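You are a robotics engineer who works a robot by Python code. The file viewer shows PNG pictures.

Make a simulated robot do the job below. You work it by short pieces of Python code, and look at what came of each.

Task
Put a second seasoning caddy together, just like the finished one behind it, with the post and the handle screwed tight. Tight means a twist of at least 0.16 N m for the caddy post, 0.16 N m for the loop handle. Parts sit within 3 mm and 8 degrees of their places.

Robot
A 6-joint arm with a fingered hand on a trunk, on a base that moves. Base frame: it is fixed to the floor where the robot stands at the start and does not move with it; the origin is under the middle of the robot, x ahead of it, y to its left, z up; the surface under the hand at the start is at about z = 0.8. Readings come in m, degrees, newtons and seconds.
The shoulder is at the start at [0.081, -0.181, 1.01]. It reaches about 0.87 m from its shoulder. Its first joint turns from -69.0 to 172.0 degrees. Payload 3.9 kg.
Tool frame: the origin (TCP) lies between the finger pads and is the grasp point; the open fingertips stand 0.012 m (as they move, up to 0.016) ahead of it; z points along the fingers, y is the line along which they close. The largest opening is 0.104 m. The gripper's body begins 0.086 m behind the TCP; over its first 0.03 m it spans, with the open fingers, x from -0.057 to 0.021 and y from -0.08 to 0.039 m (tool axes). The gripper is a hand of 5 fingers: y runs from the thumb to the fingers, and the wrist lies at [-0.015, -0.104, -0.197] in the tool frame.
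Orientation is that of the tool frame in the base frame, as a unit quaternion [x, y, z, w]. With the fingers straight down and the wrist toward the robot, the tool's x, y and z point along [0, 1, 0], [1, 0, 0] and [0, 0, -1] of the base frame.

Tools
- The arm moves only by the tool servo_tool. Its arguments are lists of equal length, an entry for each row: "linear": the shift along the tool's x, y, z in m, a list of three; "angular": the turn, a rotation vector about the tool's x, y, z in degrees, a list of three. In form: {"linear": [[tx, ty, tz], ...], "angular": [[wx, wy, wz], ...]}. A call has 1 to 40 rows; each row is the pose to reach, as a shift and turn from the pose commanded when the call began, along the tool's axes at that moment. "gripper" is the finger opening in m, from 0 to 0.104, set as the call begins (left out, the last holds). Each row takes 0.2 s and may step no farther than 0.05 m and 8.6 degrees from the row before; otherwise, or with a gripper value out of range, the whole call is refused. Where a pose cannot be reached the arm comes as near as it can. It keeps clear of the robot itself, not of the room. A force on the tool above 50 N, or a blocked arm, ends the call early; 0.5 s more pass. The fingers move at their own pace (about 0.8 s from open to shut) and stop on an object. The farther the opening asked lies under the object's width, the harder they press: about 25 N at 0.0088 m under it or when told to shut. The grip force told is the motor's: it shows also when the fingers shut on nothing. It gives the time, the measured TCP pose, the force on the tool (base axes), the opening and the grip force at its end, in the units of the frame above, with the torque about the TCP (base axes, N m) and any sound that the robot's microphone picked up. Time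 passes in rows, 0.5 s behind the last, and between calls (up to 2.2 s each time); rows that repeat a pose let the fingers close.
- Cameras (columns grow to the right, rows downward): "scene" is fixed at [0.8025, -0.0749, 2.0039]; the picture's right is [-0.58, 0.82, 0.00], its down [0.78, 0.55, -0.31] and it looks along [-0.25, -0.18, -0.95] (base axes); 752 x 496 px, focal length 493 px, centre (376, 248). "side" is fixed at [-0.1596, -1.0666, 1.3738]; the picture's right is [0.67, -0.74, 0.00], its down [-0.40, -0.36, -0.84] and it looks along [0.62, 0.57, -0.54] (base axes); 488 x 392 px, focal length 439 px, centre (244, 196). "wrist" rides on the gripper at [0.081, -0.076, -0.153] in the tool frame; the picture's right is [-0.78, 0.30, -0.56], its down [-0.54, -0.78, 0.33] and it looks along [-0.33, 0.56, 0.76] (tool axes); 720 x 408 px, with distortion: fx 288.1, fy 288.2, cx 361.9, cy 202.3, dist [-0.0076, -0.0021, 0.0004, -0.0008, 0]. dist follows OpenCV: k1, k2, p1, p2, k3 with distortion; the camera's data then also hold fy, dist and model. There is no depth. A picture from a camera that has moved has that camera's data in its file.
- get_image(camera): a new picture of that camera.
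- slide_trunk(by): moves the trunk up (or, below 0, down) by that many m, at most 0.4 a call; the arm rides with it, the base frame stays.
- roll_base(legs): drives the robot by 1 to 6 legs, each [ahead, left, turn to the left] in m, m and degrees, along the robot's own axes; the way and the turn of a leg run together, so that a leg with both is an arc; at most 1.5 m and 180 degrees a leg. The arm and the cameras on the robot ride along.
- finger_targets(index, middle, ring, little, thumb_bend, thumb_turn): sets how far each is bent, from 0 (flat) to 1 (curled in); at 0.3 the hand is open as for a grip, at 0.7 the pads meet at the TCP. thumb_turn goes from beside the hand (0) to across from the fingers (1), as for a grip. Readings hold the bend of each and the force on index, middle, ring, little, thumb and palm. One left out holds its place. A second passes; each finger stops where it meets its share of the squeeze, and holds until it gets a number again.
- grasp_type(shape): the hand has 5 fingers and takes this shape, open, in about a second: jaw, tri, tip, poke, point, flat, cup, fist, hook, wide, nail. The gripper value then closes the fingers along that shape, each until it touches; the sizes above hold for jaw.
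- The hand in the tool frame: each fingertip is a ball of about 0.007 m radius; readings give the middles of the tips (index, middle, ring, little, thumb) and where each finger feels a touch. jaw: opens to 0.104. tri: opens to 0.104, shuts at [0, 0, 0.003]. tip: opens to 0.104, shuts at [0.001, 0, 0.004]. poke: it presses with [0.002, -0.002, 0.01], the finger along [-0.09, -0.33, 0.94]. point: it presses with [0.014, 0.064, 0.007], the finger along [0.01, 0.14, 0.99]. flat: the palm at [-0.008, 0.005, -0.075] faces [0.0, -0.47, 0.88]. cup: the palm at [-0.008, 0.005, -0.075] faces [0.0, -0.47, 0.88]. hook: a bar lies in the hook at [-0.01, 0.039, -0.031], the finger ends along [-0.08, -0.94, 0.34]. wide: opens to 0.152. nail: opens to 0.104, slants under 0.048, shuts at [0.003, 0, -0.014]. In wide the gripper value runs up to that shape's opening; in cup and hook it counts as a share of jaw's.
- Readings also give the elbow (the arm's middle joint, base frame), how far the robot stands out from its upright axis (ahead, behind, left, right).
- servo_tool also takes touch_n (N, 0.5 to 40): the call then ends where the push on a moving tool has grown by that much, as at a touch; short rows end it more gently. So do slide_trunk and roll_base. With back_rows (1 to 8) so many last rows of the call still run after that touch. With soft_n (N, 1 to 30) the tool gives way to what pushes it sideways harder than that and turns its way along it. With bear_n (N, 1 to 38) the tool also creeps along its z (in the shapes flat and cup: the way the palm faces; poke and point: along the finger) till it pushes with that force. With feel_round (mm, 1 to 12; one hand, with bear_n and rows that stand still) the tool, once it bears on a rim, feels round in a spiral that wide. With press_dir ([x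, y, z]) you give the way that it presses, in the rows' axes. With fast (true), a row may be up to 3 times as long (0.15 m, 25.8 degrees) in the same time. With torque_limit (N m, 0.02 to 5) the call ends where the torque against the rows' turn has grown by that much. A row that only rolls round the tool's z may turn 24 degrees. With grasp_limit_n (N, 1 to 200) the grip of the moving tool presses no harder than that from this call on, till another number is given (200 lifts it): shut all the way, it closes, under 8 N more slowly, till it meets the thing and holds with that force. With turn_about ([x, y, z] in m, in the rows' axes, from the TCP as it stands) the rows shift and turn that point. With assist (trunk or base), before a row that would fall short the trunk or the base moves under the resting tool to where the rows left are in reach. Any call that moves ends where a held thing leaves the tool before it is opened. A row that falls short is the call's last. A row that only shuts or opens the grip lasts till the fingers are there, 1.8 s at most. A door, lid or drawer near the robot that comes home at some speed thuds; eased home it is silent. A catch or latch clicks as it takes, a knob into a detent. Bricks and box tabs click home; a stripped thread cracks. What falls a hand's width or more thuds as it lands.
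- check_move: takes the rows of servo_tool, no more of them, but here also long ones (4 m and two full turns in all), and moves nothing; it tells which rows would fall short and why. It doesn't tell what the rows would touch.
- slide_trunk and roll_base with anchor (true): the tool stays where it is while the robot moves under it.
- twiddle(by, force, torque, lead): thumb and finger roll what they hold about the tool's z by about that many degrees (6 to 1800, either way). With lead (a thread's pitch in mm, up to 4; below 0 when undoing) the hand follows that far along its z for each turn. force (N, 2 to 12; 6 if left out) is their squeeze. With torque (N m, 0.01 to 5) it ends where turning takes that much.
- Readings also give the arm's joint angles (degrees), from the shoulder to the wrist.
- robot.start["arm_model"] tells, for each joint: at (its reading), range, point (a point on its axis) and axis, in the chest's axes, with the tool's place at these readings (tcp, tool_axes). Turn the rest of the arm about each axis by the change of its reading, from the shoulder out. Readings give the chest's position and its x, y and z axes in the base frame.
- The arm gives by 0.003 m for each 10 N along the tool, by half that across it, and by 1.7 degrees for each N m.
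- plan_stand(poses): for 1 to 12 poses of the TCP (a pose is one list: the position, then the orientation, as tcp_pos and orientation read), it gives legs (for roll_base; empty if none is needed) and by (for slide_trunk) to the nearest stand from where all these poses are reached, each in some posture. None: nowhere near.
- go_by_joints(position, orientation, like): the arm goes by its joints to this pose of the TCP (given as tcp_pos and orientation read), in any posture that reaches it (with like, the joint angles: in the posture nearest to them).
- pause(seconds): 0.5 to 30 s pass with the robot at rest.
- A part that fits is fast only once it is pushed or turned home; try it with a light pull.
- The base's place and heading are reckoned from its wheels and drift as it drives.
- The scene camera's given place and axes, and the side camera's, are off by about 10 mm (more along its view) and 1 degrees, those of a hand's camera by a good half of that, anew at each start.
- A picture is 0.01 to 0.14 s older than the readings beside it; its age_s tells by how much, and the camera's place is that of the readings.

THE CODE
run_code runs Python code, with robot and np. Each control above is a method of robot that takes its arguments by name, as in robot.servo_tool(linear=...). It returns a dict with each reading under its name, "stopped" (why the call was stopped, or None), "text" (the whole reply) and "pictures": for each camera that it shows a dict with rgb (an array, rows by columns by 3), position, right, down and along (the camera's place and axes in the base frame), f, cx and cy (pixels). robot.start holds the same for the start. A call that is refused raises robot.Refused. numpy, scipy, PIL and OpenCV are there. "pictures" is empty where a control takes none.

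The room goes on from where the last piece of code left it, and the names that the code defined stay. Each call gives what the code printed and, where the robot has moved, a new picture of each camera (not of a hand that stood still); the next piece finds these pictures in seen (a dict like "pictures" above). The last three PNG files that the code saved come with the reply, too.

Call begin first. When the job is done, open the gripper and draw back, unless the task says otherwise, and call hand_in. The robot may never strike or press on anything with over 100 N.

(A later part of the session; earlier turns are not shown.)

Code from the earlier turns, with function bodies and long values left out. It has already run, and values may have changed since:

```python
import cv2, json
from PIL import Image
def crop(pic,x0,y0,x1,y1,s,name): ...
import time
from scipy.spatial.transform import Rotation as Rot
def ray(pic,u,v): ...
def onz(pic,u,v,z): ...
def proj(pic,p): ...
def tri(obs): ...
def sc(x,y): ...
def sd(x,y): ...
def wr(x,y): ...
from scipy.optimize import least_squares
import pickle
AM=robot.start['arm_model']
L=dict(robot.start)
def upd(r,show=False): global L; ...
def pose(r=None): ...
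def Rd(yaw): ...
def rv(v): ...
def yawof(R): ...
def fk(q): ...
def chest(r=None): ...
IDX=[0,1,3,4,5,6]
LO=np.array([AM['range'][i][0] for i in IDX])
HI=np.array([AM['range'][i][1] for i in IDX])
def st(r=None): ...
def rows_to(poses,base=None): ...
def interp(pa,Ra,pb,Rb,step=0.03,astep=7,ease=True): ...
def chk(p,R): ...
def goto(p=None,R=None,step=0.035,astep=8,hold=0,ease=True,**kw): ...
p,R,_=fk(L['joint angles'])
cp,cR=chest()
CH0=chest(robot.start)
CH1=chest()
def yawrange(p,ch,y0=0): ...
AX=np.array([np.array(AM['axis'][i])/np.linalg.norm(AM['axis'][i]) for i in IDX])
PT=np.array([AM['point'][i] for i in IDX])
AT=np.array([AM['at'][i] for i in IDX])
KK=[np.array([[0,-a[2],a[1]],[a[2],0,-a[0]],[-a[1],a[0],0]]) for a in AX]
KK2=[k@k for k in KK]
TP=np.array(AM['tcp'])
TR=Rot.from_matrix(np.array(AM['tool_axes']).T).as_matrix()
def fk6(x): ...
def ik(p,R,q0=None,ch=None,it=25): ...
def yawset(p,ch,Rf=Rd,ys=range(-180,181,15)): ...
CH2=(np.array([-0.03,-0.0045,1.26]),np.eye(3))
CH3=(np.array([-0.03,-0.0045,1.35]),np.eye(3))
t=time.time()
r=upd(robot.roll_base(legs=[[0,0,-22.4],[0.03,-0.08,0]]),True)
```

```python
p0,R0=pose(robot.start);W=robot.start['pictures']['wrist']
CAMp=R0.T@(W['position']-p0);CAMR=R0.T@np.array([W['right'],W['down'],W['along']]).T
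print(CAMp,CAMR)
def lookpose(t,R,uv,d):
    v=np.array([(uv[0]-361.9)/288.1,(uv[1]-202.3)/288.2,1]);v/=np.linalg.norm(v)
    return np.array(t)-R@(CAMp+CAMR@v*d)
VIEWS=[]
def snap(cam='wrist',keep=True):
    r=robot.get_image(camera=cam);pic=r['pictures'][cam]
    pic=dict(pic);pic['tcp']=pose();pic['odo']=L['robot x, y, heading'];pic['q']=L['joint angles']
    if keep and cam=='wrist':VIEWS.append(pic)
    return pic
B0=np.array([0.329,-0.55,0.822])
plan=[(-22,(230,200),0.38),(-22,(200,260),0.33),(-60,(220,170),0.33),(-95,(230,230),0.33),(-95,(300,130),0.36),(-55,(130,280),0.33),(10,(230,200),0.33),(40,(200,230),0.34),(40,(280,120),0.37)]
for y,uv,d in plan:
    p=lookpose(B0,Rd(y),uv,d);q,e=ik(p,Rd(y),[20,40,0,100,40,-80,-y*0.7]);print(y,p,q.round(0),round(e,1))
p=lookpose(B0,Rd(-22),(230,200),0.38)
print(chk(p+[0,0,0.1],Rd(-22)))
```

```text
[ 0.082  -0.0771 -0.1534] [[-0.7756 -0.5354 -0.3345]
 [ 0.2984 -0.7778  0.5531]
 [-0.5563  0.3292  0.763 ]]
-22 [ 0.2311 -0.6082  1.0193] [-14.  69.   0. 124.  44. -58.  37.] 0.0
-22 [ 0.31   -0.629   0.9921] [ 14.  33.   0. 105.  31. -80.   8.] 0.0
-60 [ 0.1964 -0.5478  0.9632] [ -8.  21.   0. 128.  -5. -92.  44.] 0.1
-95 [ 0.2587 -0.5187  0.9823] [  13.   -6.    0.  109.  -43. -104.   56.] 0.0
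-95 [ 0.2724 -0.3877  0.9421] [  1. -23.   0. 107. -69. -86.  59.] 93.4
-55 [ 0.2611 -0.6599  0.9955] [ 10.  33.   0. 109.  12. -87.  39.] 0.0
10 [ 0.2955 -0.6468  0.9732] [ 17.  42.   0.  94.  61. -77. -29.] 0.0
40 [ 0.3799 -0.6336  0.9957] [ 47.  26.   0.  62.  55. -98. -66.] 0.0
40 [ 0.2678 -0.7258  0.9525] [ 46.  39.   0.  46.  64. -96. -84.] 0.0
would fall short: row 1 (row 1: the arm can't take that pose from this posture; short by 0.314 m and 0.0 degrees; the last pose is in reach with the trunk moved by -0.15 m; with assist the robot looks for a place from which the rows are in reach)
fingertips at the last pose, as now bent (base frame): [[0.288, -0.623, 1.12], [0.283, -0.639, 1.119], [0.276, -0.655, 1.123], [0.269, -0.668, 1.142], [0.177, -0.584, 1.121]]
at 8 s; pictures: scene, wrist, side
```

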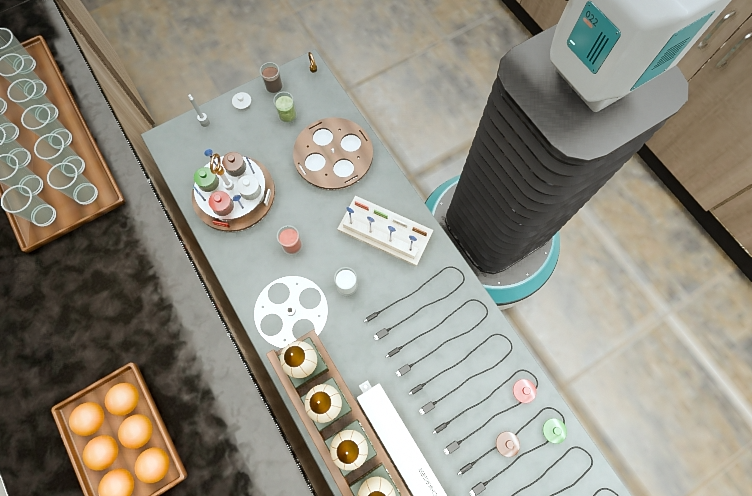

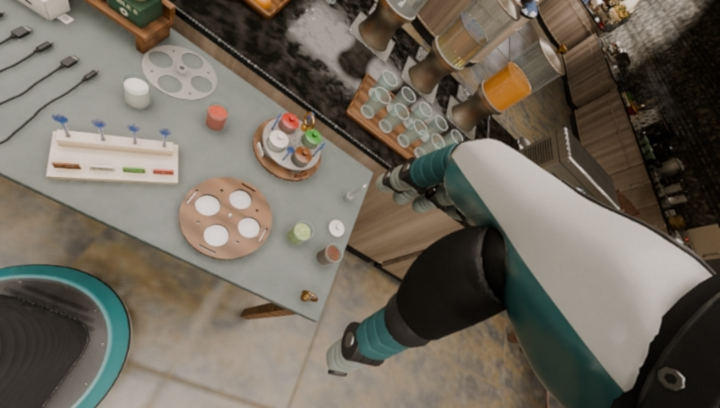

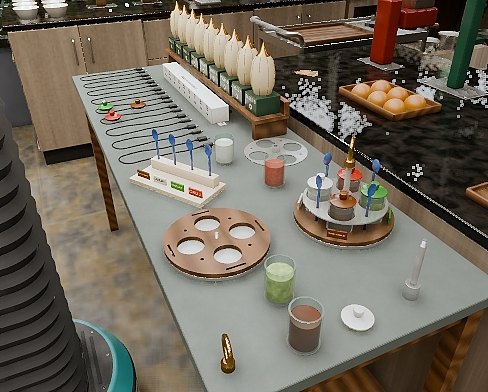

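```python
def quat(R):return Rot.from_matrix(R).as_quat().tolist()
p=np.array([0.33,-0.60,1.15]);q,e=ik(p,Rd(-22),[20,40,0,100,40,-80,10]);print(q,e)
r=upd(robot.go_by_joints(position=p.tolist(),orientation=quat(Rd(-22)),like=q.tolist()));st()
def pathok(p,R,verbose=False):
    p0,R0=pose();q=np.array(L['joint angles'],float)
    for pp,RR in interp(p0,R0,np.array(p,float),R,0.02,5,False):
        q2,e=ik(pp,RR,q)
        if e>1 or np.abs(q2-q).max()>25: print('path fails at',pp,yawof(RR),q2.round(0),e);return False
        q=q2
    if verbose:print(q.round(0))
    return True
plan=[(-22,(200,260),0.33),(-22,(170,180),0.36),(-55,(130,280),0.33),(-60,(220,200),0.33),(-85,(200,250),0.33),(-22,(260,260),0.33),(10,(230,200),0.33),(40,(200,230),0.34),(30,(130,300),0.32)]
for y,uv,d in plan:
    p=lookpose(B0,Rd(y),uv,d)
    if p[2]>0.96 and pathok(p,Rd(y)):
        r=goto(p,Rd(y),hold=2);st();snap()
        if r['stopped']:break
def mosaic(ims,cols,name,s=1):
    ims=[i['rgb'] if isinstance(i,dict) else i for i in ims]
    while len(ims)%cols:ims.append(np.zeros_like(ims[0]))
    m=np.vstack([np.hstack(ims[i:i+cols]) for i in range(0,len(ims),cols)])
    if s!=1:m=cv2.resize(m,None,fx=s,fy=s,interpolation=cv2.INTER_CUBIC)
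    Image.fromarray(m).save(name)
mosaic([v['rgb'][:,:480] for v in VIEWS],3,'a.png')
```

```text
[  34.6119   29.6186    0.      113.076    31.498  -107.458    11.2526] 0.11765647478920245
p [ 0.3309 -0.6003  1.1502] yaw -22.2 z [ 0.  0. -1.] F [-0.1, 0.4, 0.7] M [0.0, -0.04, 0.01] w 0.1037 g 0.1 q [-27.2, 131.7, 0.0, 117.7, 63.2, -21.1, 72.7]
path fails at [ 0.31   -0.629   0.9921] -22.0 [-56. 128.   0.  93. -27.  -5. 154.] 0.557643209083235
p [ 0.2292 -0.6719  0.9984] yaw -22.2 z [ 0.  0. -1.] F [1.1, 0.4, 0.4] M [0.02, -0.02, 0.02] w 0.1037 g 0.2 q [-35.7, 97.9, 0.0, 110.7, 44.4, -24.6, 56.2]
OFF by [0.0005 0.0018 0.0026] 0.4 deg
p [ 0.2616 -0.6581  0.9981] yaw -54.6 z [ 0.001  0.003 -1.   ] F [0.6, 0.5, 0.0] M [0.02, 0.01, -0.03] w 0.1037 g 0.0 q [-49.6, 121.2, 0.0, 112.5, 26.3, -38.0, 123.4]
p [ 0.221  -0.5605  0.9733] yaw -59.9 z [-0.003 -0.003 -1.   ] F [-1.0, 0.3, -0.3] M [-0.02, -0.01, 0.01] w 0.1037 g 0.1 q [-54.7, 122.4, 0.0, 129.6, 17.6, -57.5, 140.8]
p [ 0.2455 -0.5597  0.991 ] yaw -85.3 z [ 0.008  0.006 -1.   ] F [-0.1, -0.9, 0.1] M [0.02, -0.02, -0.02] w 0.1037 g 0.0 q [-53.5, 146.0, 0.0, 128.4, 45.3, -54.6, 165.9]
p [ 0.3054 -0.5743  0.9815] yaw -21.6 z [-0.012 -0.003 -1.   ] F [0.9, 0.8, -0.7] M [-0.04, -0.03, -0.01] w 0.1037 g 0.1 q [-55.4, 129.1, 0.0, 107.8, -4.9, -19.2, 132.5]
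path fails at [ 0.3026 -0.595   0.9791] -12.57429780960415 [-56. 128.   0.  93. -46.  -2. 166.] 23.260621715936086
path fails at [ 0.3169 -0.5834  0.9837] -12.126708197388272 [-56. 132.   0.  93. -47.  -3. 170.] 24.78098769474171
path fails at [ 0.3298 -0.581   0.9826] -12.221641880959556 [-58. 135.   0.  91. -46.  -3. 172.] 33.378181243146734
at 22 s; pictures: scene, wrist, side, a.png
```

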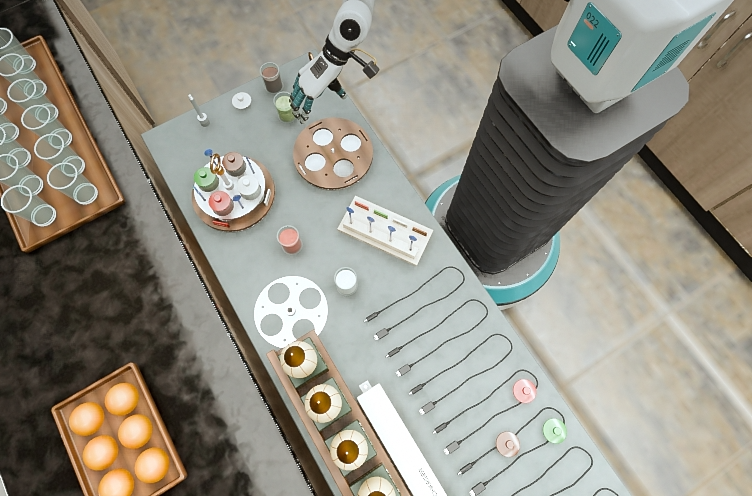

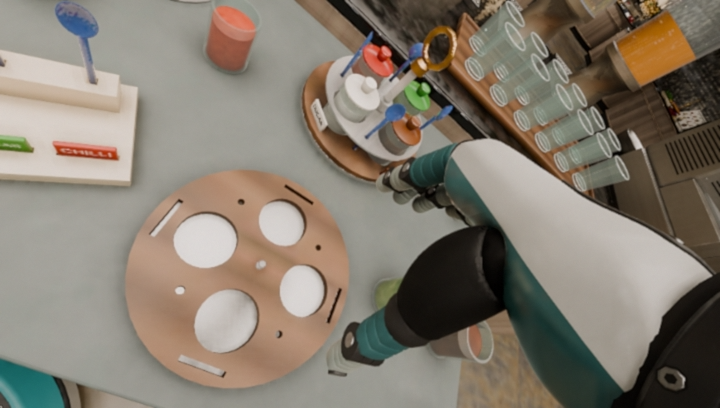

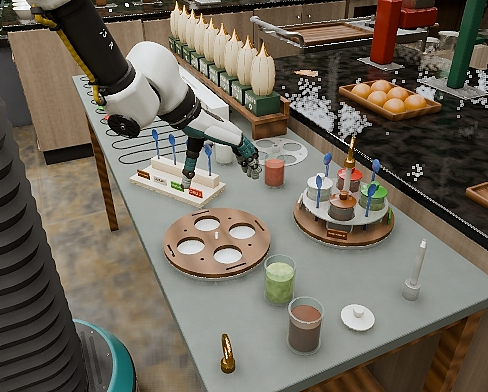

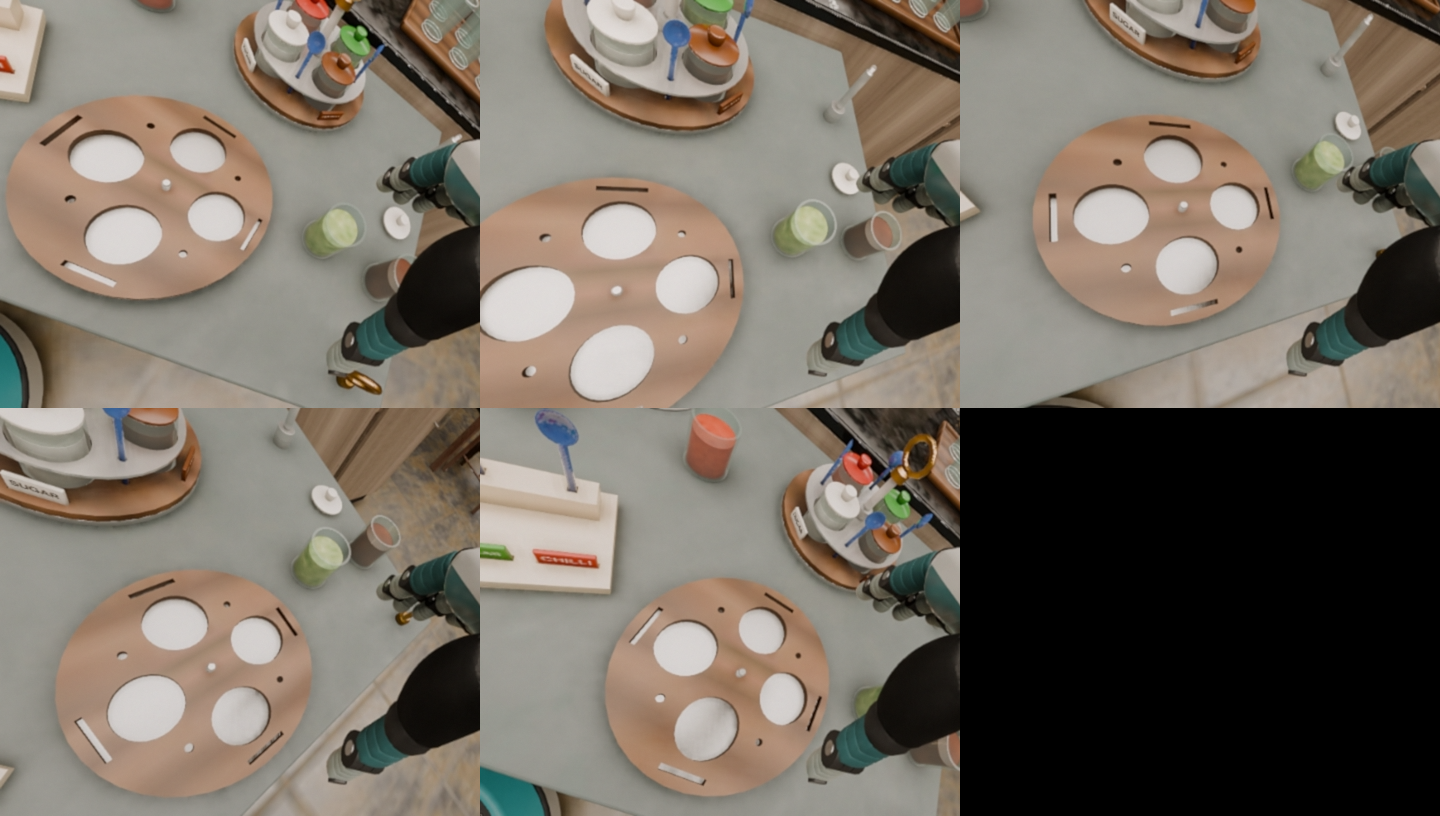

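```python
print([ (v['q']) for v in VIEWS])
for p in ([0.23,-0.70,1.12],[0.2,-0.72,1.12],[0.2,-0.75,1.12],[0.25,-0.73,1.12],[0.25,-0.76,1.12]):
    p=np.array(p)
    print(p,ik(p,Rd(-22),[-20,110,0,110,60,-30,50]),ik(p,Rd(-22),[10,60,0,110,50,-80,30]))
```

```text
[[-35.7, 97.9, 0.0, 110.7, 44.4, -24.6, 56.2], [-49.6, 121.2, 0.0, 112.5, 26.3, -38.0, 123.4], [-54.7, 122.4, 0.0, 129.6, 17.6, -57.5, 140.8], [-53.5, 146.0, 0.0, 128.4, 45.3, -54.6, 165.9], [-55.4, 129.1, 0.0, 107.8, -4.9, -19.2, 132.5]]
[ 0.23 -0.7   1.12] (array([-18.5372, 107.1253,   0.    , 111.3157,  81.0549, -33.2331,  31.9712]), np.float64(12.318604914387464)) (array([ 16.623 ,  64.0622,   0.    , 109.6249,  62.9132, -79.787 ,  15.1427]), np.float64(13.036120129446942))
[ 0.2  -0.72  1.12] (array([-11.1875,  99.2143,   0.    , 110.7345,  82.3472, -41.9573,  24.183 ]), np.float64(60.01386441896577)) (array([ -1.8028,  83.8426,   0.    , 110.8169,  74.24  , -55.7525,  20.7605]), np.float64(81.95655719683457))
[ 0.2  -0.75  1.12] (array([ 17.7454,  67.7021,   0.    ,  99.0401,  68.9608, -77.2717,   6.274 ]), np.float64(28.911931293161278)) (array([ -2.127 ,  86.3533,   0.    , 103.1706,  76.5881, -52.4971,  16.2004]), np.float64(51.63972955101981))
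[ 0.25 -0.73  1.12] (array([-21.8625, 110.9262,   0.    , 102.2784,  90.4151, -28.6021,  23.2558]), np.float64(0.0074101109163177)) (array([ 19.4151,  63.5145,   0.    , 100.7548,  61.3009, -77.2392,   9.2672]), np.float64(0.04719123126103591))
[ 0.25 -0.76  1.12] (array([-28.8303, 119.1089,   0.    ,  93.489 , 112.7537, -22.4812,   6.5747]), np.float64(0.0035886939620885425)) (array([ 25.8914,  59.5453,   0.    ,  92.6931,  59.4937, -80.1123,   1.7898]), np.float64(3.408213401298592e-05))
at 22 s; pictures: none, as the robot has not moved
```

```python
goto([0.30,-0.62,1.12],Rd(-22));st()
p=np.array([0.245,-0.72,1.12])
print(ik(p,Rd(-22)),ik(p,Rd(-22),[10,60,0,110,50,-80,30]))
goto(p,Rd(-22));st()
q,e=ik(p,Rd(-22),[10,60,0,110,50,-80,30])
r=upd(robot.go_by_joints(position=p.tolist(),orientation=quat(Rd(-22)),like=q.tolist()));st();print(r['text'])
```

```text
p [ 0.2977 -0.6205  1.1207] yaw -22.2 z [ 0.003 -0.001 -1.   ] F [0.6, 0.0, 0.1] M [0.03, 0.02, 0.01] w 0.1037 g 0.1 q [-25.8, 118.8, 0.0, 119.0, 58.6, -27.5, 65.8]
(array([-17.7011, 105.8637,   0.    , 105.1638,  84.238 , -33.731 ,  25.8171]), np.float64(0.004312344121493226)) (array([ 15.1605,  67.5016,   0.    , 103.9415,  63.4862, -73.8127,  12.7833]), np.float64(0.0224496036121774))
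p [ 0.2454 -0.72    1.1195] yaw -22.3 z [ 0.006  0.002 -1.   ] F [-0.2, -0.7, -0.6] M [0.02, 0.01, -0.03] w 0.1037 g 0.1 q [-16.1, 104.1, 0.0, 106.2, 81.7, -35.6, 27.3]
p [ 0.2446 -0.7201  1.1216] yaw -22.3 z [ 0.003 -0.001 -1.   ] F [0.3, 0.4, 0.0] M [-0.03, 0.01, 0.01] w 0.1037 g 0.0 q [13.9, 68.9, 0.0, 105.2, 63.7, -72.8, 14.4]
clock: 27.0
tcp_pos: [0.2446, -0.7201, 1.1216]
orientation: [0.83, 0.557, 0.001, 0.001]
contact_force: [0.3, 0.4, 0.0]
moment: [-0.03, 0.01, 0.01]
gripper_width: 0.1037
grip_force: 0.0
shape: jaw
bend: [0.3, 0.3, 0.3, 0.3, 0.3, 0.97]
finger forces: [0.0, 0.0, 0.1, 0.1, 0.1, 0.0]
fingertips: [[0.0063, 0.0576, 0.0028], [-0.0107, 0.0587, 0.0042], [-0.028, 0.0595, 0.0005], [-0.0427, 0.0566, -0.0184], [-0.0002, -0.0594, 0.002]]
joint angles: [13.9, 68.9, 0.0, 105.2, 63.7, -72.8, 14.4]
elbow: [-0.1286, -0.5604, 1.2184]
trunk travel left (down, up): [-0.432, 0.025]
robot x, y, heading: [0.0014, -0.0828, -22.8]
stands out: [0.549, 0.31, 0.284, 0.566]
chest position: [-0.0328, -0.0778, 1.3299]
chest axes: [[0.9235, -0.3837, -0.0026], [0.3837, 0.9235, 0.0042], [0.0008, -0.0049, 1.0]]
at 27 s; pictures: scene, wrist, side
```

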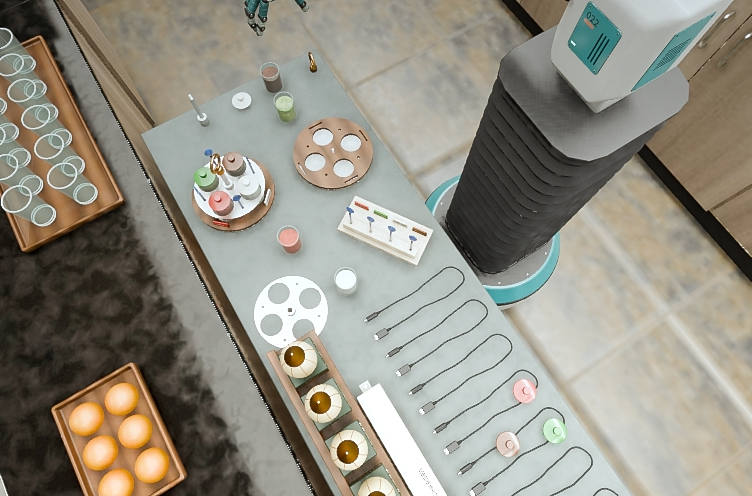

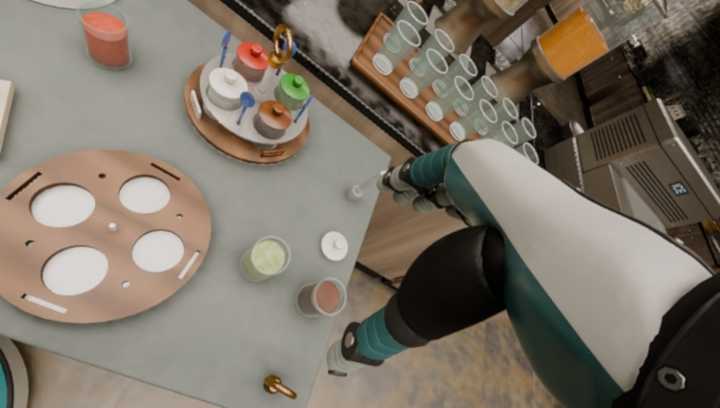

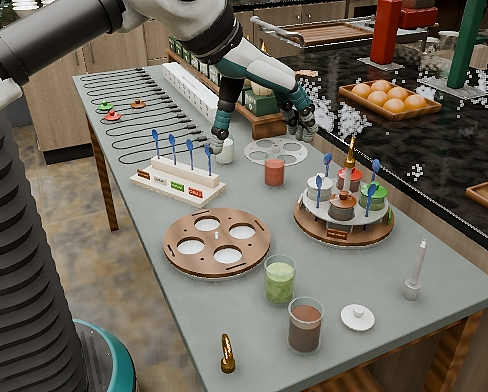

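```python
snap()
goto([0.31,-0.629,1.03],Rd(-22))
plan=[(-22,(0,0),(200,260),0.33),(10,(0,0),(230,200),0.33),(40,(0,0),(200,230),0.34),(55,(0,0),(220,280),0.33),(20,(15,0),(230,200),0.33),(-10,(0,15),(230,200),0.32),(-30,(-15,0),(230,220),0.33),(-60,(0,-15),(220,230),0.33),(-85,(0,0),(200,250),0.33),(-22,(0,0),(250,250),0.27),(-22,(0,0),(310,250),0.25)]
for y,tl,uv,d in plan:
    R=Rd(y)@rv([tl[0],tl[1],0]);p=lookpose(B0,R,uv,d)
    if (p[2]>0.95 or d<0.3) and p[2]>0.88 and pathok(p,R):
        r=goto(p,R,hold=2);st();snap()
        if r['stopped']:break
    else: print('skip',p)
mosaic([v['rgb'][:,:480] for v in VIEWS[6:]],3,'a.png')
```

```text
p [ 0.309  -0.6308  0.9909] yaw -21.8 z [-0.003 -0.002 -1.   ] F [1.7, 0.0, -1.1] M [-0.01, 0.02, -0.02] w 0.1037 g 0.3 q [14.3, 33.6, 0.0, 105.6, 31.4, -80.6, 7.8]
p [ 0.2943 -0.6459  0.9733] yaw 9.7 z [-0.     0.006 -1.   ] F [0.9, 1.5, -0.1] M [0.04, 0.01, 0.01] w 0.1037 g 0.1 q [16.8, 43.2, 0.0, 94.7, 61.6, -77.4, -27.7]
p [ 0.3804 -0.6336  0.9951] yaw 40.1 z [-0.001 -0.002 -1.   ] F [-0.2, -0.4, 0.5] M [0.02, -0.01, 0.04] w 0.1037 g 0.1 q [46.3, 26.8, 0.0, 62.8, 55.4, -98.2, -65.9]
p [ 0.3873 -0.5656  0.9921] yaw 55.0 z [ 0.002 -0.001 -1.   ] F [0.4, -0.3, 0.9] M [0.02, 0.02, 0.03] w 0.1037 g 0.0 q [42.8, 21.3, 0.0, 71.8, 55.8, -106.9, -70.4]
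p [ 0.3503 -0.6352  0.9823] yaw 20.1 z [-0.246 -0.092 -0.965] F [-0.2, 1.3, 0.3] M [0.04, -0.03, 0.0] w 0.1037 g 0.1 q [39.6, 23.3, 0.0, 74.7, 36.0, -99.9, -44.4]
skip [ 0.2624 -0.6631  0.936 ]
p [ 0.2262 -0.5813  0.9642] yaw -30.1 z [ 0.226 -0.13  -0.965] F [0.1, -1.2, -1.1] M [0.0, -0.03, -0.01] w 0.1037 g 0.0 q [-24.5, 48.0, 0.0, 124.6, 7.9, -48.4, 45.9]
p [ 0.2874 -0.5506  0.9983] yaw -59.9 z [-0.22  -0.127 -0.967] F [0.2, 0.2, 0.3] M [-0.06, 0.0, -0.03] w 0.1037 g 0.1 q [17.5, -1.6, 0.0, 107.0, -33.7, -98.1, 19.7]
p [ 0.2443 -0.5631  0.992 ] yaw -85.4 z [-0.008 -0.    -1.   ] F [-0.8, -0.5, 0.2] M [-0.03, -0.01, 0.0] w 0.1037 g 0.0 q [11.3, 5.8, 0.0, 113.8, -28.1, -104.8, 50.2]
p [ 0.3093 -0.5964  0.9268] yaw -21.6 z [ 0.008  0.003 -1.   ] F [-0.3, 0.1, -0.8] M [-0.01, -0.02, 0.02] w 0.1037 g 0.1 q [8.1, 25.9, 0.0, 104.1, 24.1, -73.3, 5.5]
p [ 0.3129 -0.5586  0.8901] yaw -22.0 z [ 0.001 -0.004 -1.   ] F [-0.7, 0.6, 0.0] M [-0.01, -0.04, -0.01] w 0.1037 g 0.0 q [5.2, 17.3, 0.0, 103.9, 15.3, -71.4, 3.8]
at 47 s; pictures: scene, wrist, side, a.png
```

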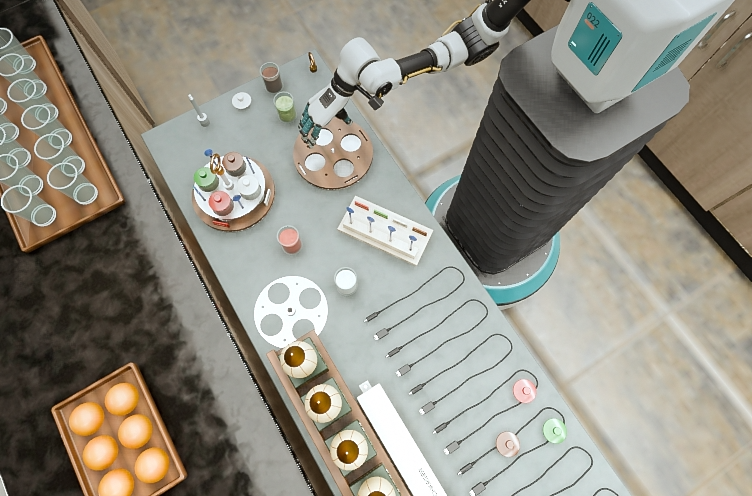

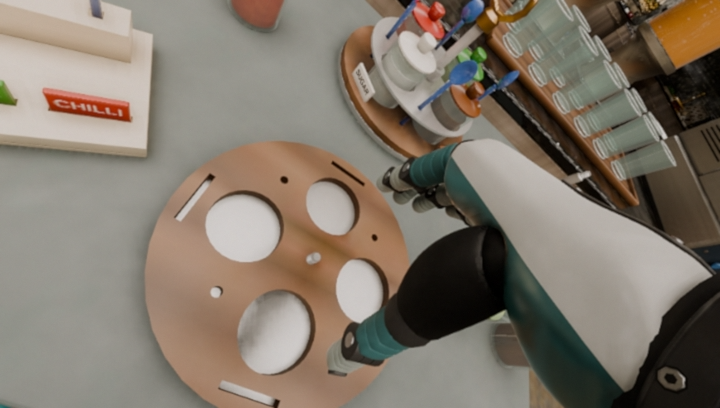

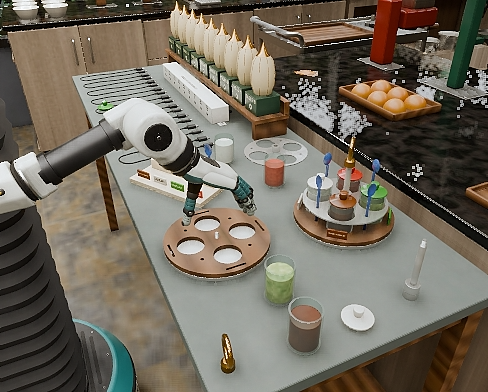

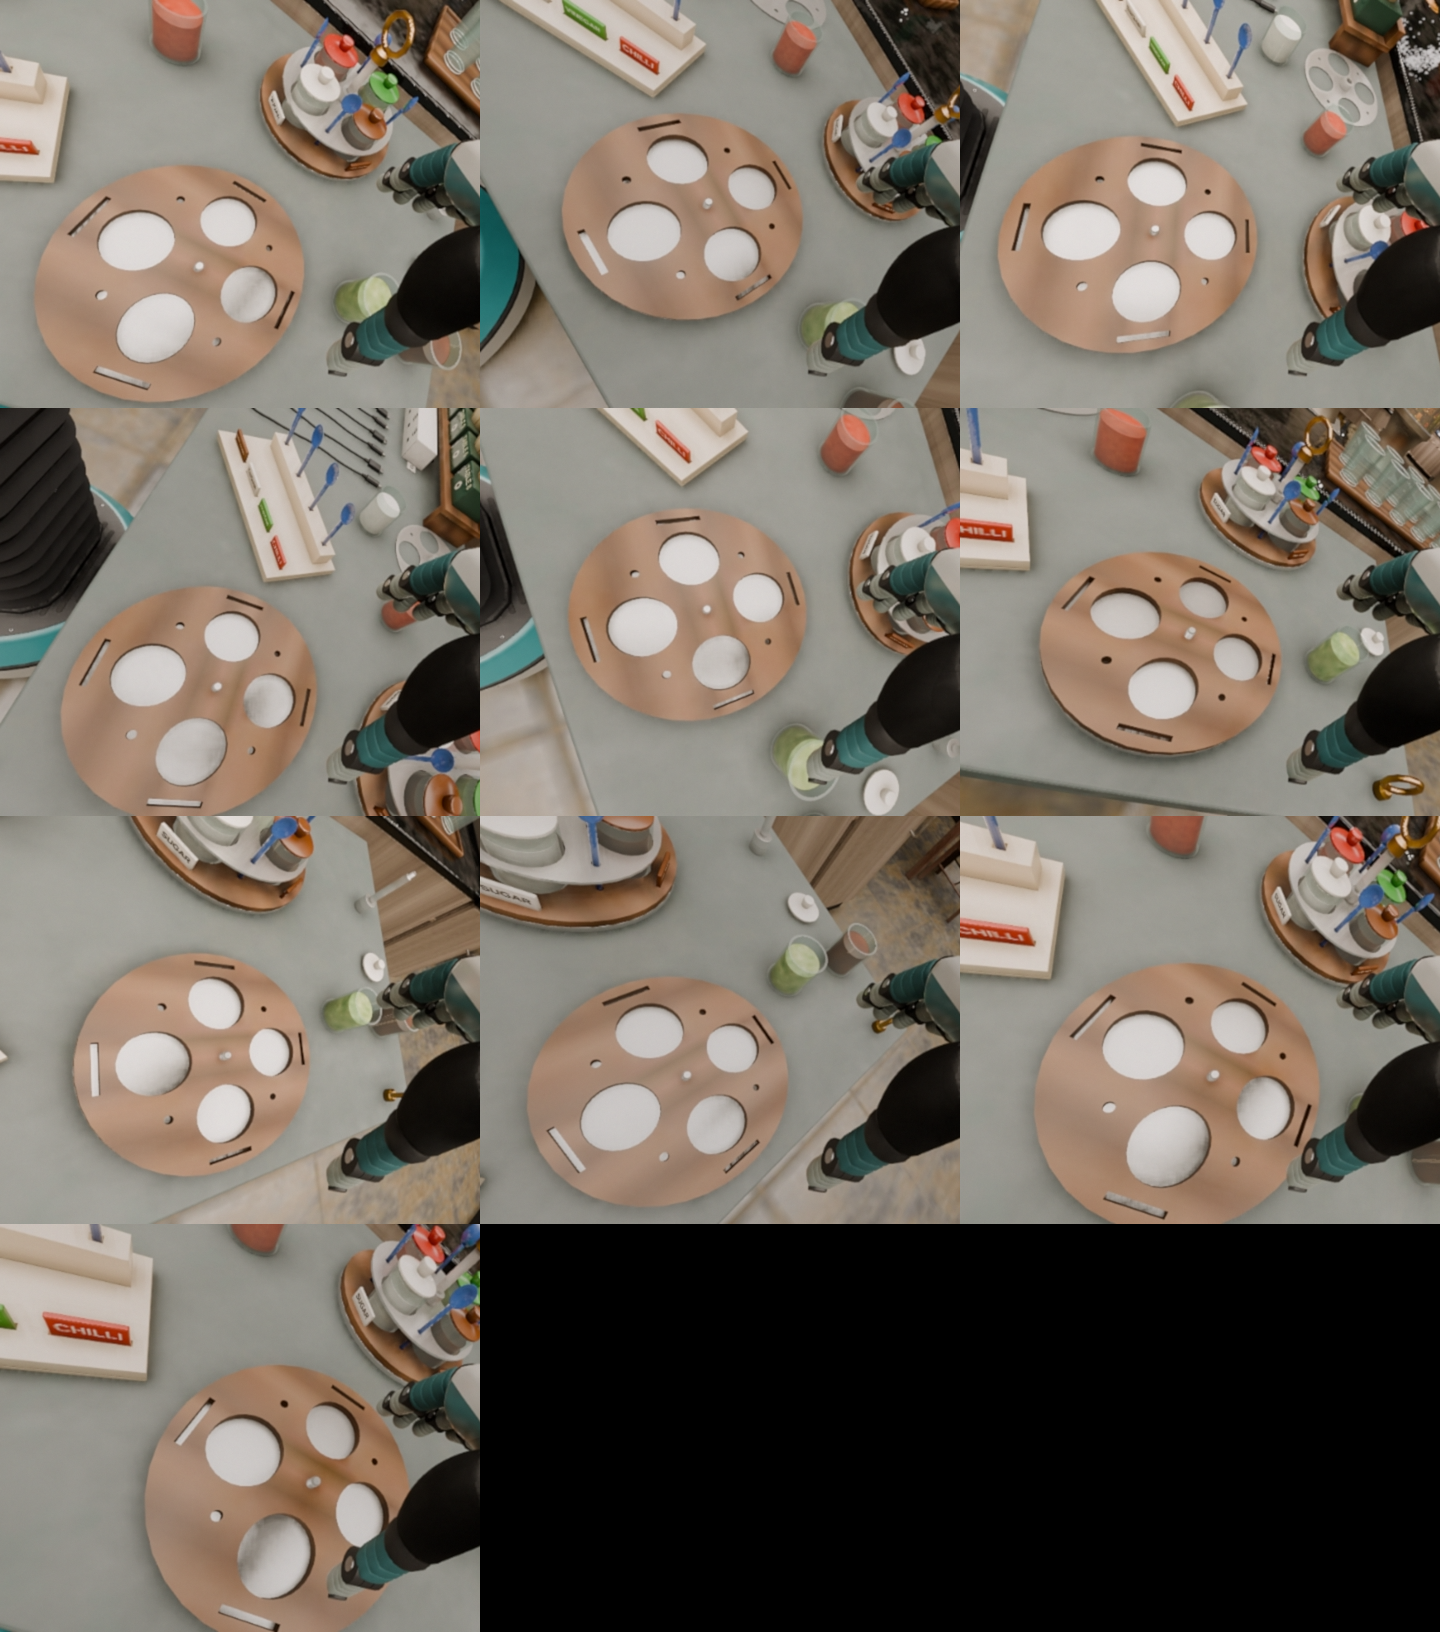

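```python
pickle.dump(VIEWS,open('views.pkl','wb'))
HE=np.zeros(6)   # hand-eye correction: translation (cam axes), rotvec deg
def cor(pic,he=None):
    he=HE if he is None else he
    M=np.array([pic['right'],pic['down'],pic['along']]).T
    u,_,vt=np.linalg.svd(M);M=u@vt
    o=dict(pic);o['position']=pic['position']+M@he[:3];M2=M@cv2.Rodrigues(np.radians(he[3:6]))[0]
    o['right'],o['down'],o['along']=M2.T
    return o
def rect(pic,c,half,res,ex=(1,0,0),ey=(0,-1,0)):
    hx,hy=(half,half) if np.isscalar(half) else half
    gx=np.arange(-hx,hx,res);gy=np.arange(-hy,hy,res);X,Y=np.meshgrid(gx,gy)
    Pn=np.array(c)+X.reshape(-1,1)*np.array(ex)+Y.reshape(-1,1)*np.array(ey)
    uv=proj(pic,Pn).astype(np.float32).reshape(len(gy),len(gx),2)
    return cv2.remap(pic['rgb'],uv[...,0],uv[...,1],cv2.INTER_CUBIC)
ims=[]
for i in (0,6,7,8,13,15):
    im=rect(VIEWS[i],B0,0.125,0.0005).copy()
    for k in range(0,500,50):cv2.line(im,(k,245),(k,255),(0,0,255),1);cv2.line(im,(245,k),(255,k),(0,0,255),1)
    ims.append(im)
mosaic(ims,3,'a.png')
```

```text
at 47 s; pictures: a.png
```

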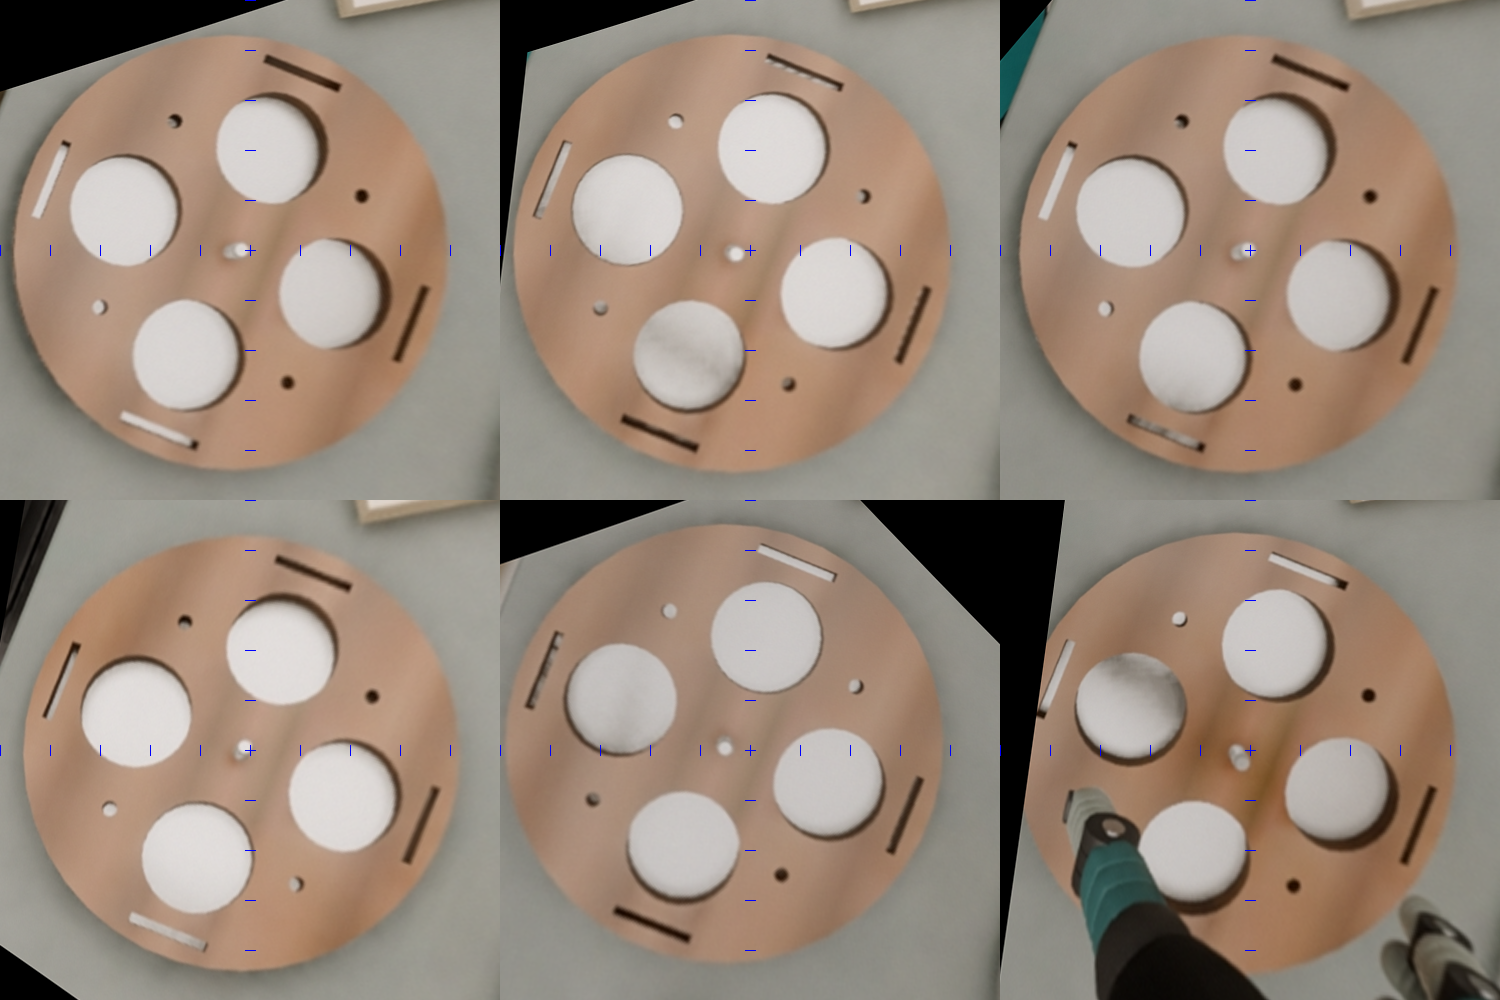

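```python
from scipy.ndimage import map_coordinates, gaussian_filter1d
def circ(c,r,n,z=0,sgn=1,a0=0,a1=360):
    a=np.radians(np.linspace(a0,a1,n,endpoint=(a1-a0<360)));N=np.c_[np.cos(a),np.sin(a),0*a]
    return np.array([c[0],c[1],z])+N*r,N*sgn
def Rz(a):
    a=np.radians(a);return np.array([[np.cos(a),-np.sin(a),0],[np.sin(a),np.cos(a),0],[0,0,1]])
DIM=np.array([0.108,0.0277,0.056,0.0036,0.0712,0.0965,0.0205,0.00225])
def base_model(d=None,parts='oph s'):
    Ro,rp,Rp,rh,Rh,Rs,sl,sw=DIM if d is None else d
    Ps,Ns,Ks=[],[],[]
    def add(P,N,k,M=np.eye(3)):Ps.append(P@M.T);Ns.append(N@M.T);Ks.append([k]*len(P))
    if 'o' in parts:add(*circ((0,0),Ro,120),0)
    for k in range(4):
        M=Rz(90*k)
        if 'p' in parts:add(*circ((Rp,0),rp,48,0,-1),1,M)
        if 'h' in parts:add(*circ((Rh,0),rh,10,0,-1),2,Rz(90*k+45))
        if 's' in parts:
            t=np.linspace(-.017,.017,8)
            for s in(-1,1):
                add(np.c_[0*t+Rs+s*sw,t,0*t],np.tile([-s,0,0.],(8,1)),3,M)
                add(np.array([[Rs,s*sl,0]]),np.array([[0,-s,0.]]),3,M)
    return np.vstack(Ps),np.vstack(Ns),np.concatenate(Ks)
def place(x,P,N=None):
    M=Rz(x[3])
    if len(x)>4:M=cv2.Rodrigues(np.radians([x[4],x[5],0.]))[0]@M
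    return (P@M.T+x[:3]) if N is None else (P@M.T+x[:3],N@M.T)
def edges(pic,P,N,w=5,thr=5,mode='first',T=None,mask=None,rel=0.45):
    """P world points, N world normals (from known side outward). returns uv, n2, ok"""
    if T is None:T=np.cross(N,[0,0,1.])
    uv=proj(pic,P);t=proj(pic,P+T*1e-4)-uv;t/=np.linalg.norm(t,axis=1,keepdims=True)+1e-12
    n=np.c_[-t[:,1],t[:,0]];n*=np.sign(np.sum(n*(proj(pic,P+N*1e-4)-uv),1))[:,None]
    s=np.arange(-w-1,w+1.01,0.25);im=pic['rgb'].astype(np.float32)
    prof=0
    for k in(-0.8,0,0.8):
        Q=(uv+t*k)[:,None,:]+s[None,:,None]*n[:,None,:]
        prof=prof+cv2.remap(im,Q[...,0].astype(np.float32),Q[...,1].astype(np.float32),cv2.INTER_CUBIC)/3
    g=np.linalg.norm(gaussian_filter1d(prof,2,axis=1,order=1,mode='nearest')*4,axis=2)
    H,Wd=im.shape[:2];ok=(uv[:,0]>w+2)&(uv[:,0]<Wd-w-3)&(uv[:,1]>w+2)&(uv[:,1]<H-w-3)
    if mask is not None:ok&=~mask[np.clip(uv[:,1].astype(int),0,H-1),np.clip(uv[:,0].astype(int),0,Wd-1)]
    off=np.zeros(len(P))
    for i in np.where(ok)[0]:
        gi=g[i];pk=np.where((gi[1:-1]>gi[:-2])&(gi[1:-1]>=gi[2:])&(gi[1:-1]>thr))[0]+1
        pk=pk[(pk>3)&(pk<len(s)-4)]
        if len(pk)==0:ok[i]=False;continue
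        if mode=='first':j=pk[gi[pk]>0.25*gi[pk].max()][0]
        elif mode=='max':j=pk[np.argmax(gi[pk])]
        else:
            pk=pk[gi[pk]>rel*gi[pk].max()];j=pk[np.argmin(np.abs(s[pk]))]
        off[i]=s[j]+0.25*0.5*(gi[j-1]-gi[j+1])/(gi[j-1]-2*gi[j]+gi[j+1])
    return uv+off[:,None]*n,n,ok
stack=np.array([v['rgb'] for v in VIEWS]).astype(np.float32)
HM=np.zeros((408,720),np.uint8)
cv2.fillPoly(HM,[np.array([(370,175),(410,150),(470,132),(540,150),(720,260),(720,408),(545,408),(500,325),(400,358),(380,372),(325,382),(322,345),(350,315),(392,290),(420,245),(455,222),(410,218),(375,200)])],1);HM=HM>0
def fitpose(pics,x,model,ws=(9,6,4,3),free=(0,1,3),mask=None,mode='first',thr=5,verbose=False):
    x=np.array(x,float);Pm,Nm=model[:2];free=list(free)
    for w in ws:
        obs=[edges(pc,*place(x,Pm,Nm),w=w,mode=mode,mask=mask,thr=thr) for pc in pics]
        def f(y):
            xx=x.copy();xx[free]=y;Pw=place(xx,Pm)
            return np.concatenate([np.sum((proj(pc,Pw[ok])-uv[ok])*n[ok],1) for pc,(uv,n,ok) in zip(pics,obs)])
        s=least_squares(f,x[free],loss='cauchy',f_scale=max(0.4,w/6),x_scale=[1e-3 if i<3 else 1 for i in free]);x[free]=s.x
    return x,np.median(np.abs(s.fun)),len(s.fun)
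XS=[]
for v in VIEWS:
    # coarse start from white pockets
    im=rect(v,B0,0.125,0.001).astype(float);wh=((im.min(2)>170)&(im[...,0]-im[...,2]<22)).astype(np.float32)
    T=np.zeros((200,200),np.float32)
    for k in range(4):a=np.radians(-22+90*k);cv2.circle(T,(int(100+56*np.cos(a)),int(100-56*np.sin(a))),27,1,-1)
    c=cv2.matchTemplate(wh,T,cv2.TM_CCORR);j,i=np.unravel_index(c.argmax(),c.shape)
    x0=[B0[0]+(i-25)*.001,B0[1]-(j-25)*.001,0.822,-22,0,0]
    x,m,n=fitpose([v],x0,base_model(parts='op'),ws=(7,5,4),free=range(6),mask=HM)
    x,m,n=fitpose([v],x,base_model(),ws=(3,3),free=range(6),mask=HM);XS.append(x);print(x,round(m,2),n)
```

```text
[  0.3187  -0.5507   0.8232 -21.9658  -0.699    0.0044] 0.14 422
[  0.3173  -0.548    0.8244 -22.0257  -0.6019   0.2967] 0.23 327
[  0.3185  -0.5472   0.8239 -21.9285  -0.5378   0.5538] 0.15 424
[  0.3179  -0.5462   0.8238 -22.0773  -0.4476   0.5909] 0.21 424
[  0.3203  -0.5509   0.8258 -22.063   -0.7202   0.0579] 0.18 424
[  0.3187  -0.5524   0.8228 -22.0357  -0.9583  -0.175 ] 0.21 400
[  0.3193  -0.5507   0.8251 -21.9272  -0.7306  -0.1778] 0.21 424
[  0.3217  -0.5515   0.825  -21.963   -0.5668  -0.3557] 0.15 424
[  0.3238  -0.5516   0.8238 -22.0342  -0.315   -0.6709] 0.21 424
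[  0.3256  -0.5485   0.8248 -21.9982  -0.2031  -0.6407] 0.22 410
[  0.3218  -0.5495   0.824  -21.7649  -0.3369  -0.3216] 0.2 424
[  0.3194  -0.5492   0.8249 -22.1741  -0.8863   0.0808] 0.14 424
[  0.3183  -0.5469   0.826  -21.9742  -0.3784   0.5423] 0.19 424
[  0.3164  -0.5455   0.8255 -22.0051  -0.371    0.7519] 0.2 424
[  0.3202  -0.5509   0.8246 -22.0016  -0.7199  -0.0235] 0.2 401
[  0.3213  -0.5494   0.8253 -21.9014  -0.7205   0.1612] 0.17 333
at 47 s; pictures: none, as the robot has not moved
```

```python
OBS=[edges(v,*place(x,*base_model()[:2]),w=3,mask=HM) for v,x in zip(VIEWS,XS)]
def f(y,sel=None):
    he=y[:6];x=y[6:12];Pw=place(x,base_model(y[12:20])[0])
    return np.concatenate([np.sum((proj(cor(pc,he),Pw[ok])-uv[ok])*n[ok],1) for k,(pc,(uv,n,ok)) in enumerate(zip(VIEWS,OBS)) if sel is None or k in sel])
y0=np.r_[np.zeros(6),0.32,-0.549,0.824,-22,0,0,DIM];xs=np.r_[[1e-3]*3,[1]*3,[1e-3]*3,[1]*3,[1e-3]*8]
for sel in (list(range(0,16,2)),list(range(1,16,2)),None):
    s=least_squares(f,y0,loss='soft_l1',f_scale=0.4,x_scale=xs,kwargs=dict(sel=sel))
    print(s.x[:6],s.x[6:12],s.x[12:]*1000,np.median(np.abs(s.fun)))
HE=s.x[:6].copy();XB=s.x[6:12].copy();DIM=s.x[12:].copy()
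for v in VIEWS:
    x,m,n=fitpose([cor(v)],XB,base_model(),ws=(3,3),free=range(6),mask=HM);print((x-XB)[:3]*1000,(x-XB)[3:].round(2),round(m,2),v['age_s'])
```

```text
[-0.0031 -0.0016  0.0003 -0.3741  0.0326  1.2276] [  0.3224  -0.5468   0.8225 -23.1188  -0.3471  -0.0518] [108.3277  27.9019  56.191    3.4345  71.0521  96.4573  20.3676   2.3021] 0.36109234100423065
[-0.0001  0.001  -0.0005  0.4432 -0.5911  0.591 ] [  0.3218  -0.5458   0.8246 -22.0365  -0.1616  -0.494 ] [108.1444  27.8642  56.0877   3.4259  70.9315  96.2995  20.2583   2.2625] 0.43312966393077246
[-0.0002 -0.0019 -0.0003 -0.2645 -0.4039  0.9896] [  0.3223  -0.5466   0.8242 -22.7696  -0.1007  -0.032 ] [108.3969  27.9115  56.212    3.4319  71.0967  96.5592  20.3548   2.2617] 0.5069537149705691
[-0.0657 -0.7255 -0.6624] [ 0.02  0.19 -0.22] 0.11 0.036
[0.2602 0.7767 0.1898] [-0.01 -0.02 -0.23] 0.14 0.03
[ 0.244   0.2261 -0.6448] [ 0.08  0.04 -0.06] 0.13 0.024
[ 0.4059 -0.1204 -0.854 ] [-0.09 -0.12 -0.06] 0.16 0.035
[-0.0849 -0.554   0.4145] [-0.06  0.15 -0.13] 0.14 0.042
[ 1.0124 -0.4933 -0.7858] [-0.02 -0.07 -0.26] 0.16 0.04
[-0.348   0.0401  0.4452] [ 0.07  0.16 -0.27] 0.17 0.047
[ 0.0077 -0.9195  0.4792] [ 0.03  0.29 -0.09] 0.11 0.041
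[-0.4769 -0.5886 -0.6203] [-0.03  0.26 -0.05] 0.17 0.036
[-0.2951  1.4757 -0.114 ] [-0.01  0.25  0.15] 0.18 0.048
[-0.6396  1.0482 -0.9058] [0.05 0.22 0.02] 0.17 0.024
[0.1373 0.3385 0.5506] [ 0.06  0.11 -0.28] 0.13 0.045
[0.0208 0.8901 0.1884] [ 0.03  0.04 -0.15] 0.15 0.019
[-1.1047  0.4945  0.8513] [-0.03 -0.07  0.08] 0.16 0.047
[-0.1946 -1.0723 -0.2859] [ 0.    0.16 -0.19] 0.14 0.037
[ 0.3063 -0.1767 -0.1028] [ 0.1   0.15 -0.06] 0.12 0.034
at 47 s; pictures: none, as the robot has not moved
```

```python
goto([0.31,-0.58,1.02],Rd(-22))
rng=np.random.default_rng(1);B0=XB[:3].copy()
def qpath(p,R):
    p0,R0=pose();q=np.array(L['joint angles'],float)
    for pp,RR in interp(p0,R0,np.array(p,float),R,0.02,5,False):
        q2,e=ik(pp,RR,q)
        if e>1 or np.abs(q2-q).max()>20 or q2[1]>68 or q2[5]>-30 or np.any(q2[IDX]<LO+3) or np.any(q2[IDX]>HI-3):return None
        q=q2
    return q
n=0;tries=0
while n<26 and tries<600:
    tries+=1
    R=Rd(rng.uniform(-90,55))@rv([rng.uniform(-25,25),rng.uniform(-25,25),0])
    uv=(rng.uniform(150,340),rng.uniform(90,280));d=rng.uniform(0.32,0.45)
    p=lookpose(B0,R,uv,d)
    if p[2]<0.985 or np.linalg.norm(p[:2]-[0.56,-0.69])<0.2 or (p+R@[-0.015,-0.104,-0.197])[2]<1.1:continue
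    if abs(yawof(R)-yawof(pose()[1]))>70 or qpath(p,R) is None:continue
    r=goto(p,R,hold=2)
    if r['stopped']:break
    snap();n+=1
print(n,tries);st()
pickle.dump(VIEWS,open('views.pkl','wb'))
```

```text
OFF by [-0.01   -0.0125 -0.0017] 4.7 deg
OFF by [ 0.1126 -0.0254 -0.0215] 38.7 deg
OFF by [ 0.0753 -0.0854 -0.0279] 40.7 deg
OFF by [-0.0015 -0.0096  0.0052] 2.6 deg
OFF by [ 0.0078 -0.0011  0.0014] 1.4 deg
OFF by [ 0.0196 -0.0213 -0.006 ] 8.4 deg
26 159
p [ 0.2637 -0.5468  0.9904] yaw -37.0 z [ 0.135  0.198 -0.971] F [0.7, 0.1, -0.6] M [-0.02, -0.02, 0.0] w 0.1037 g 0.1 q [-5.4, 41.2, 0.0, 125.7, 31.1, -74.8, 42.7]
at 109 s; pictures: scene, wrist, side
```

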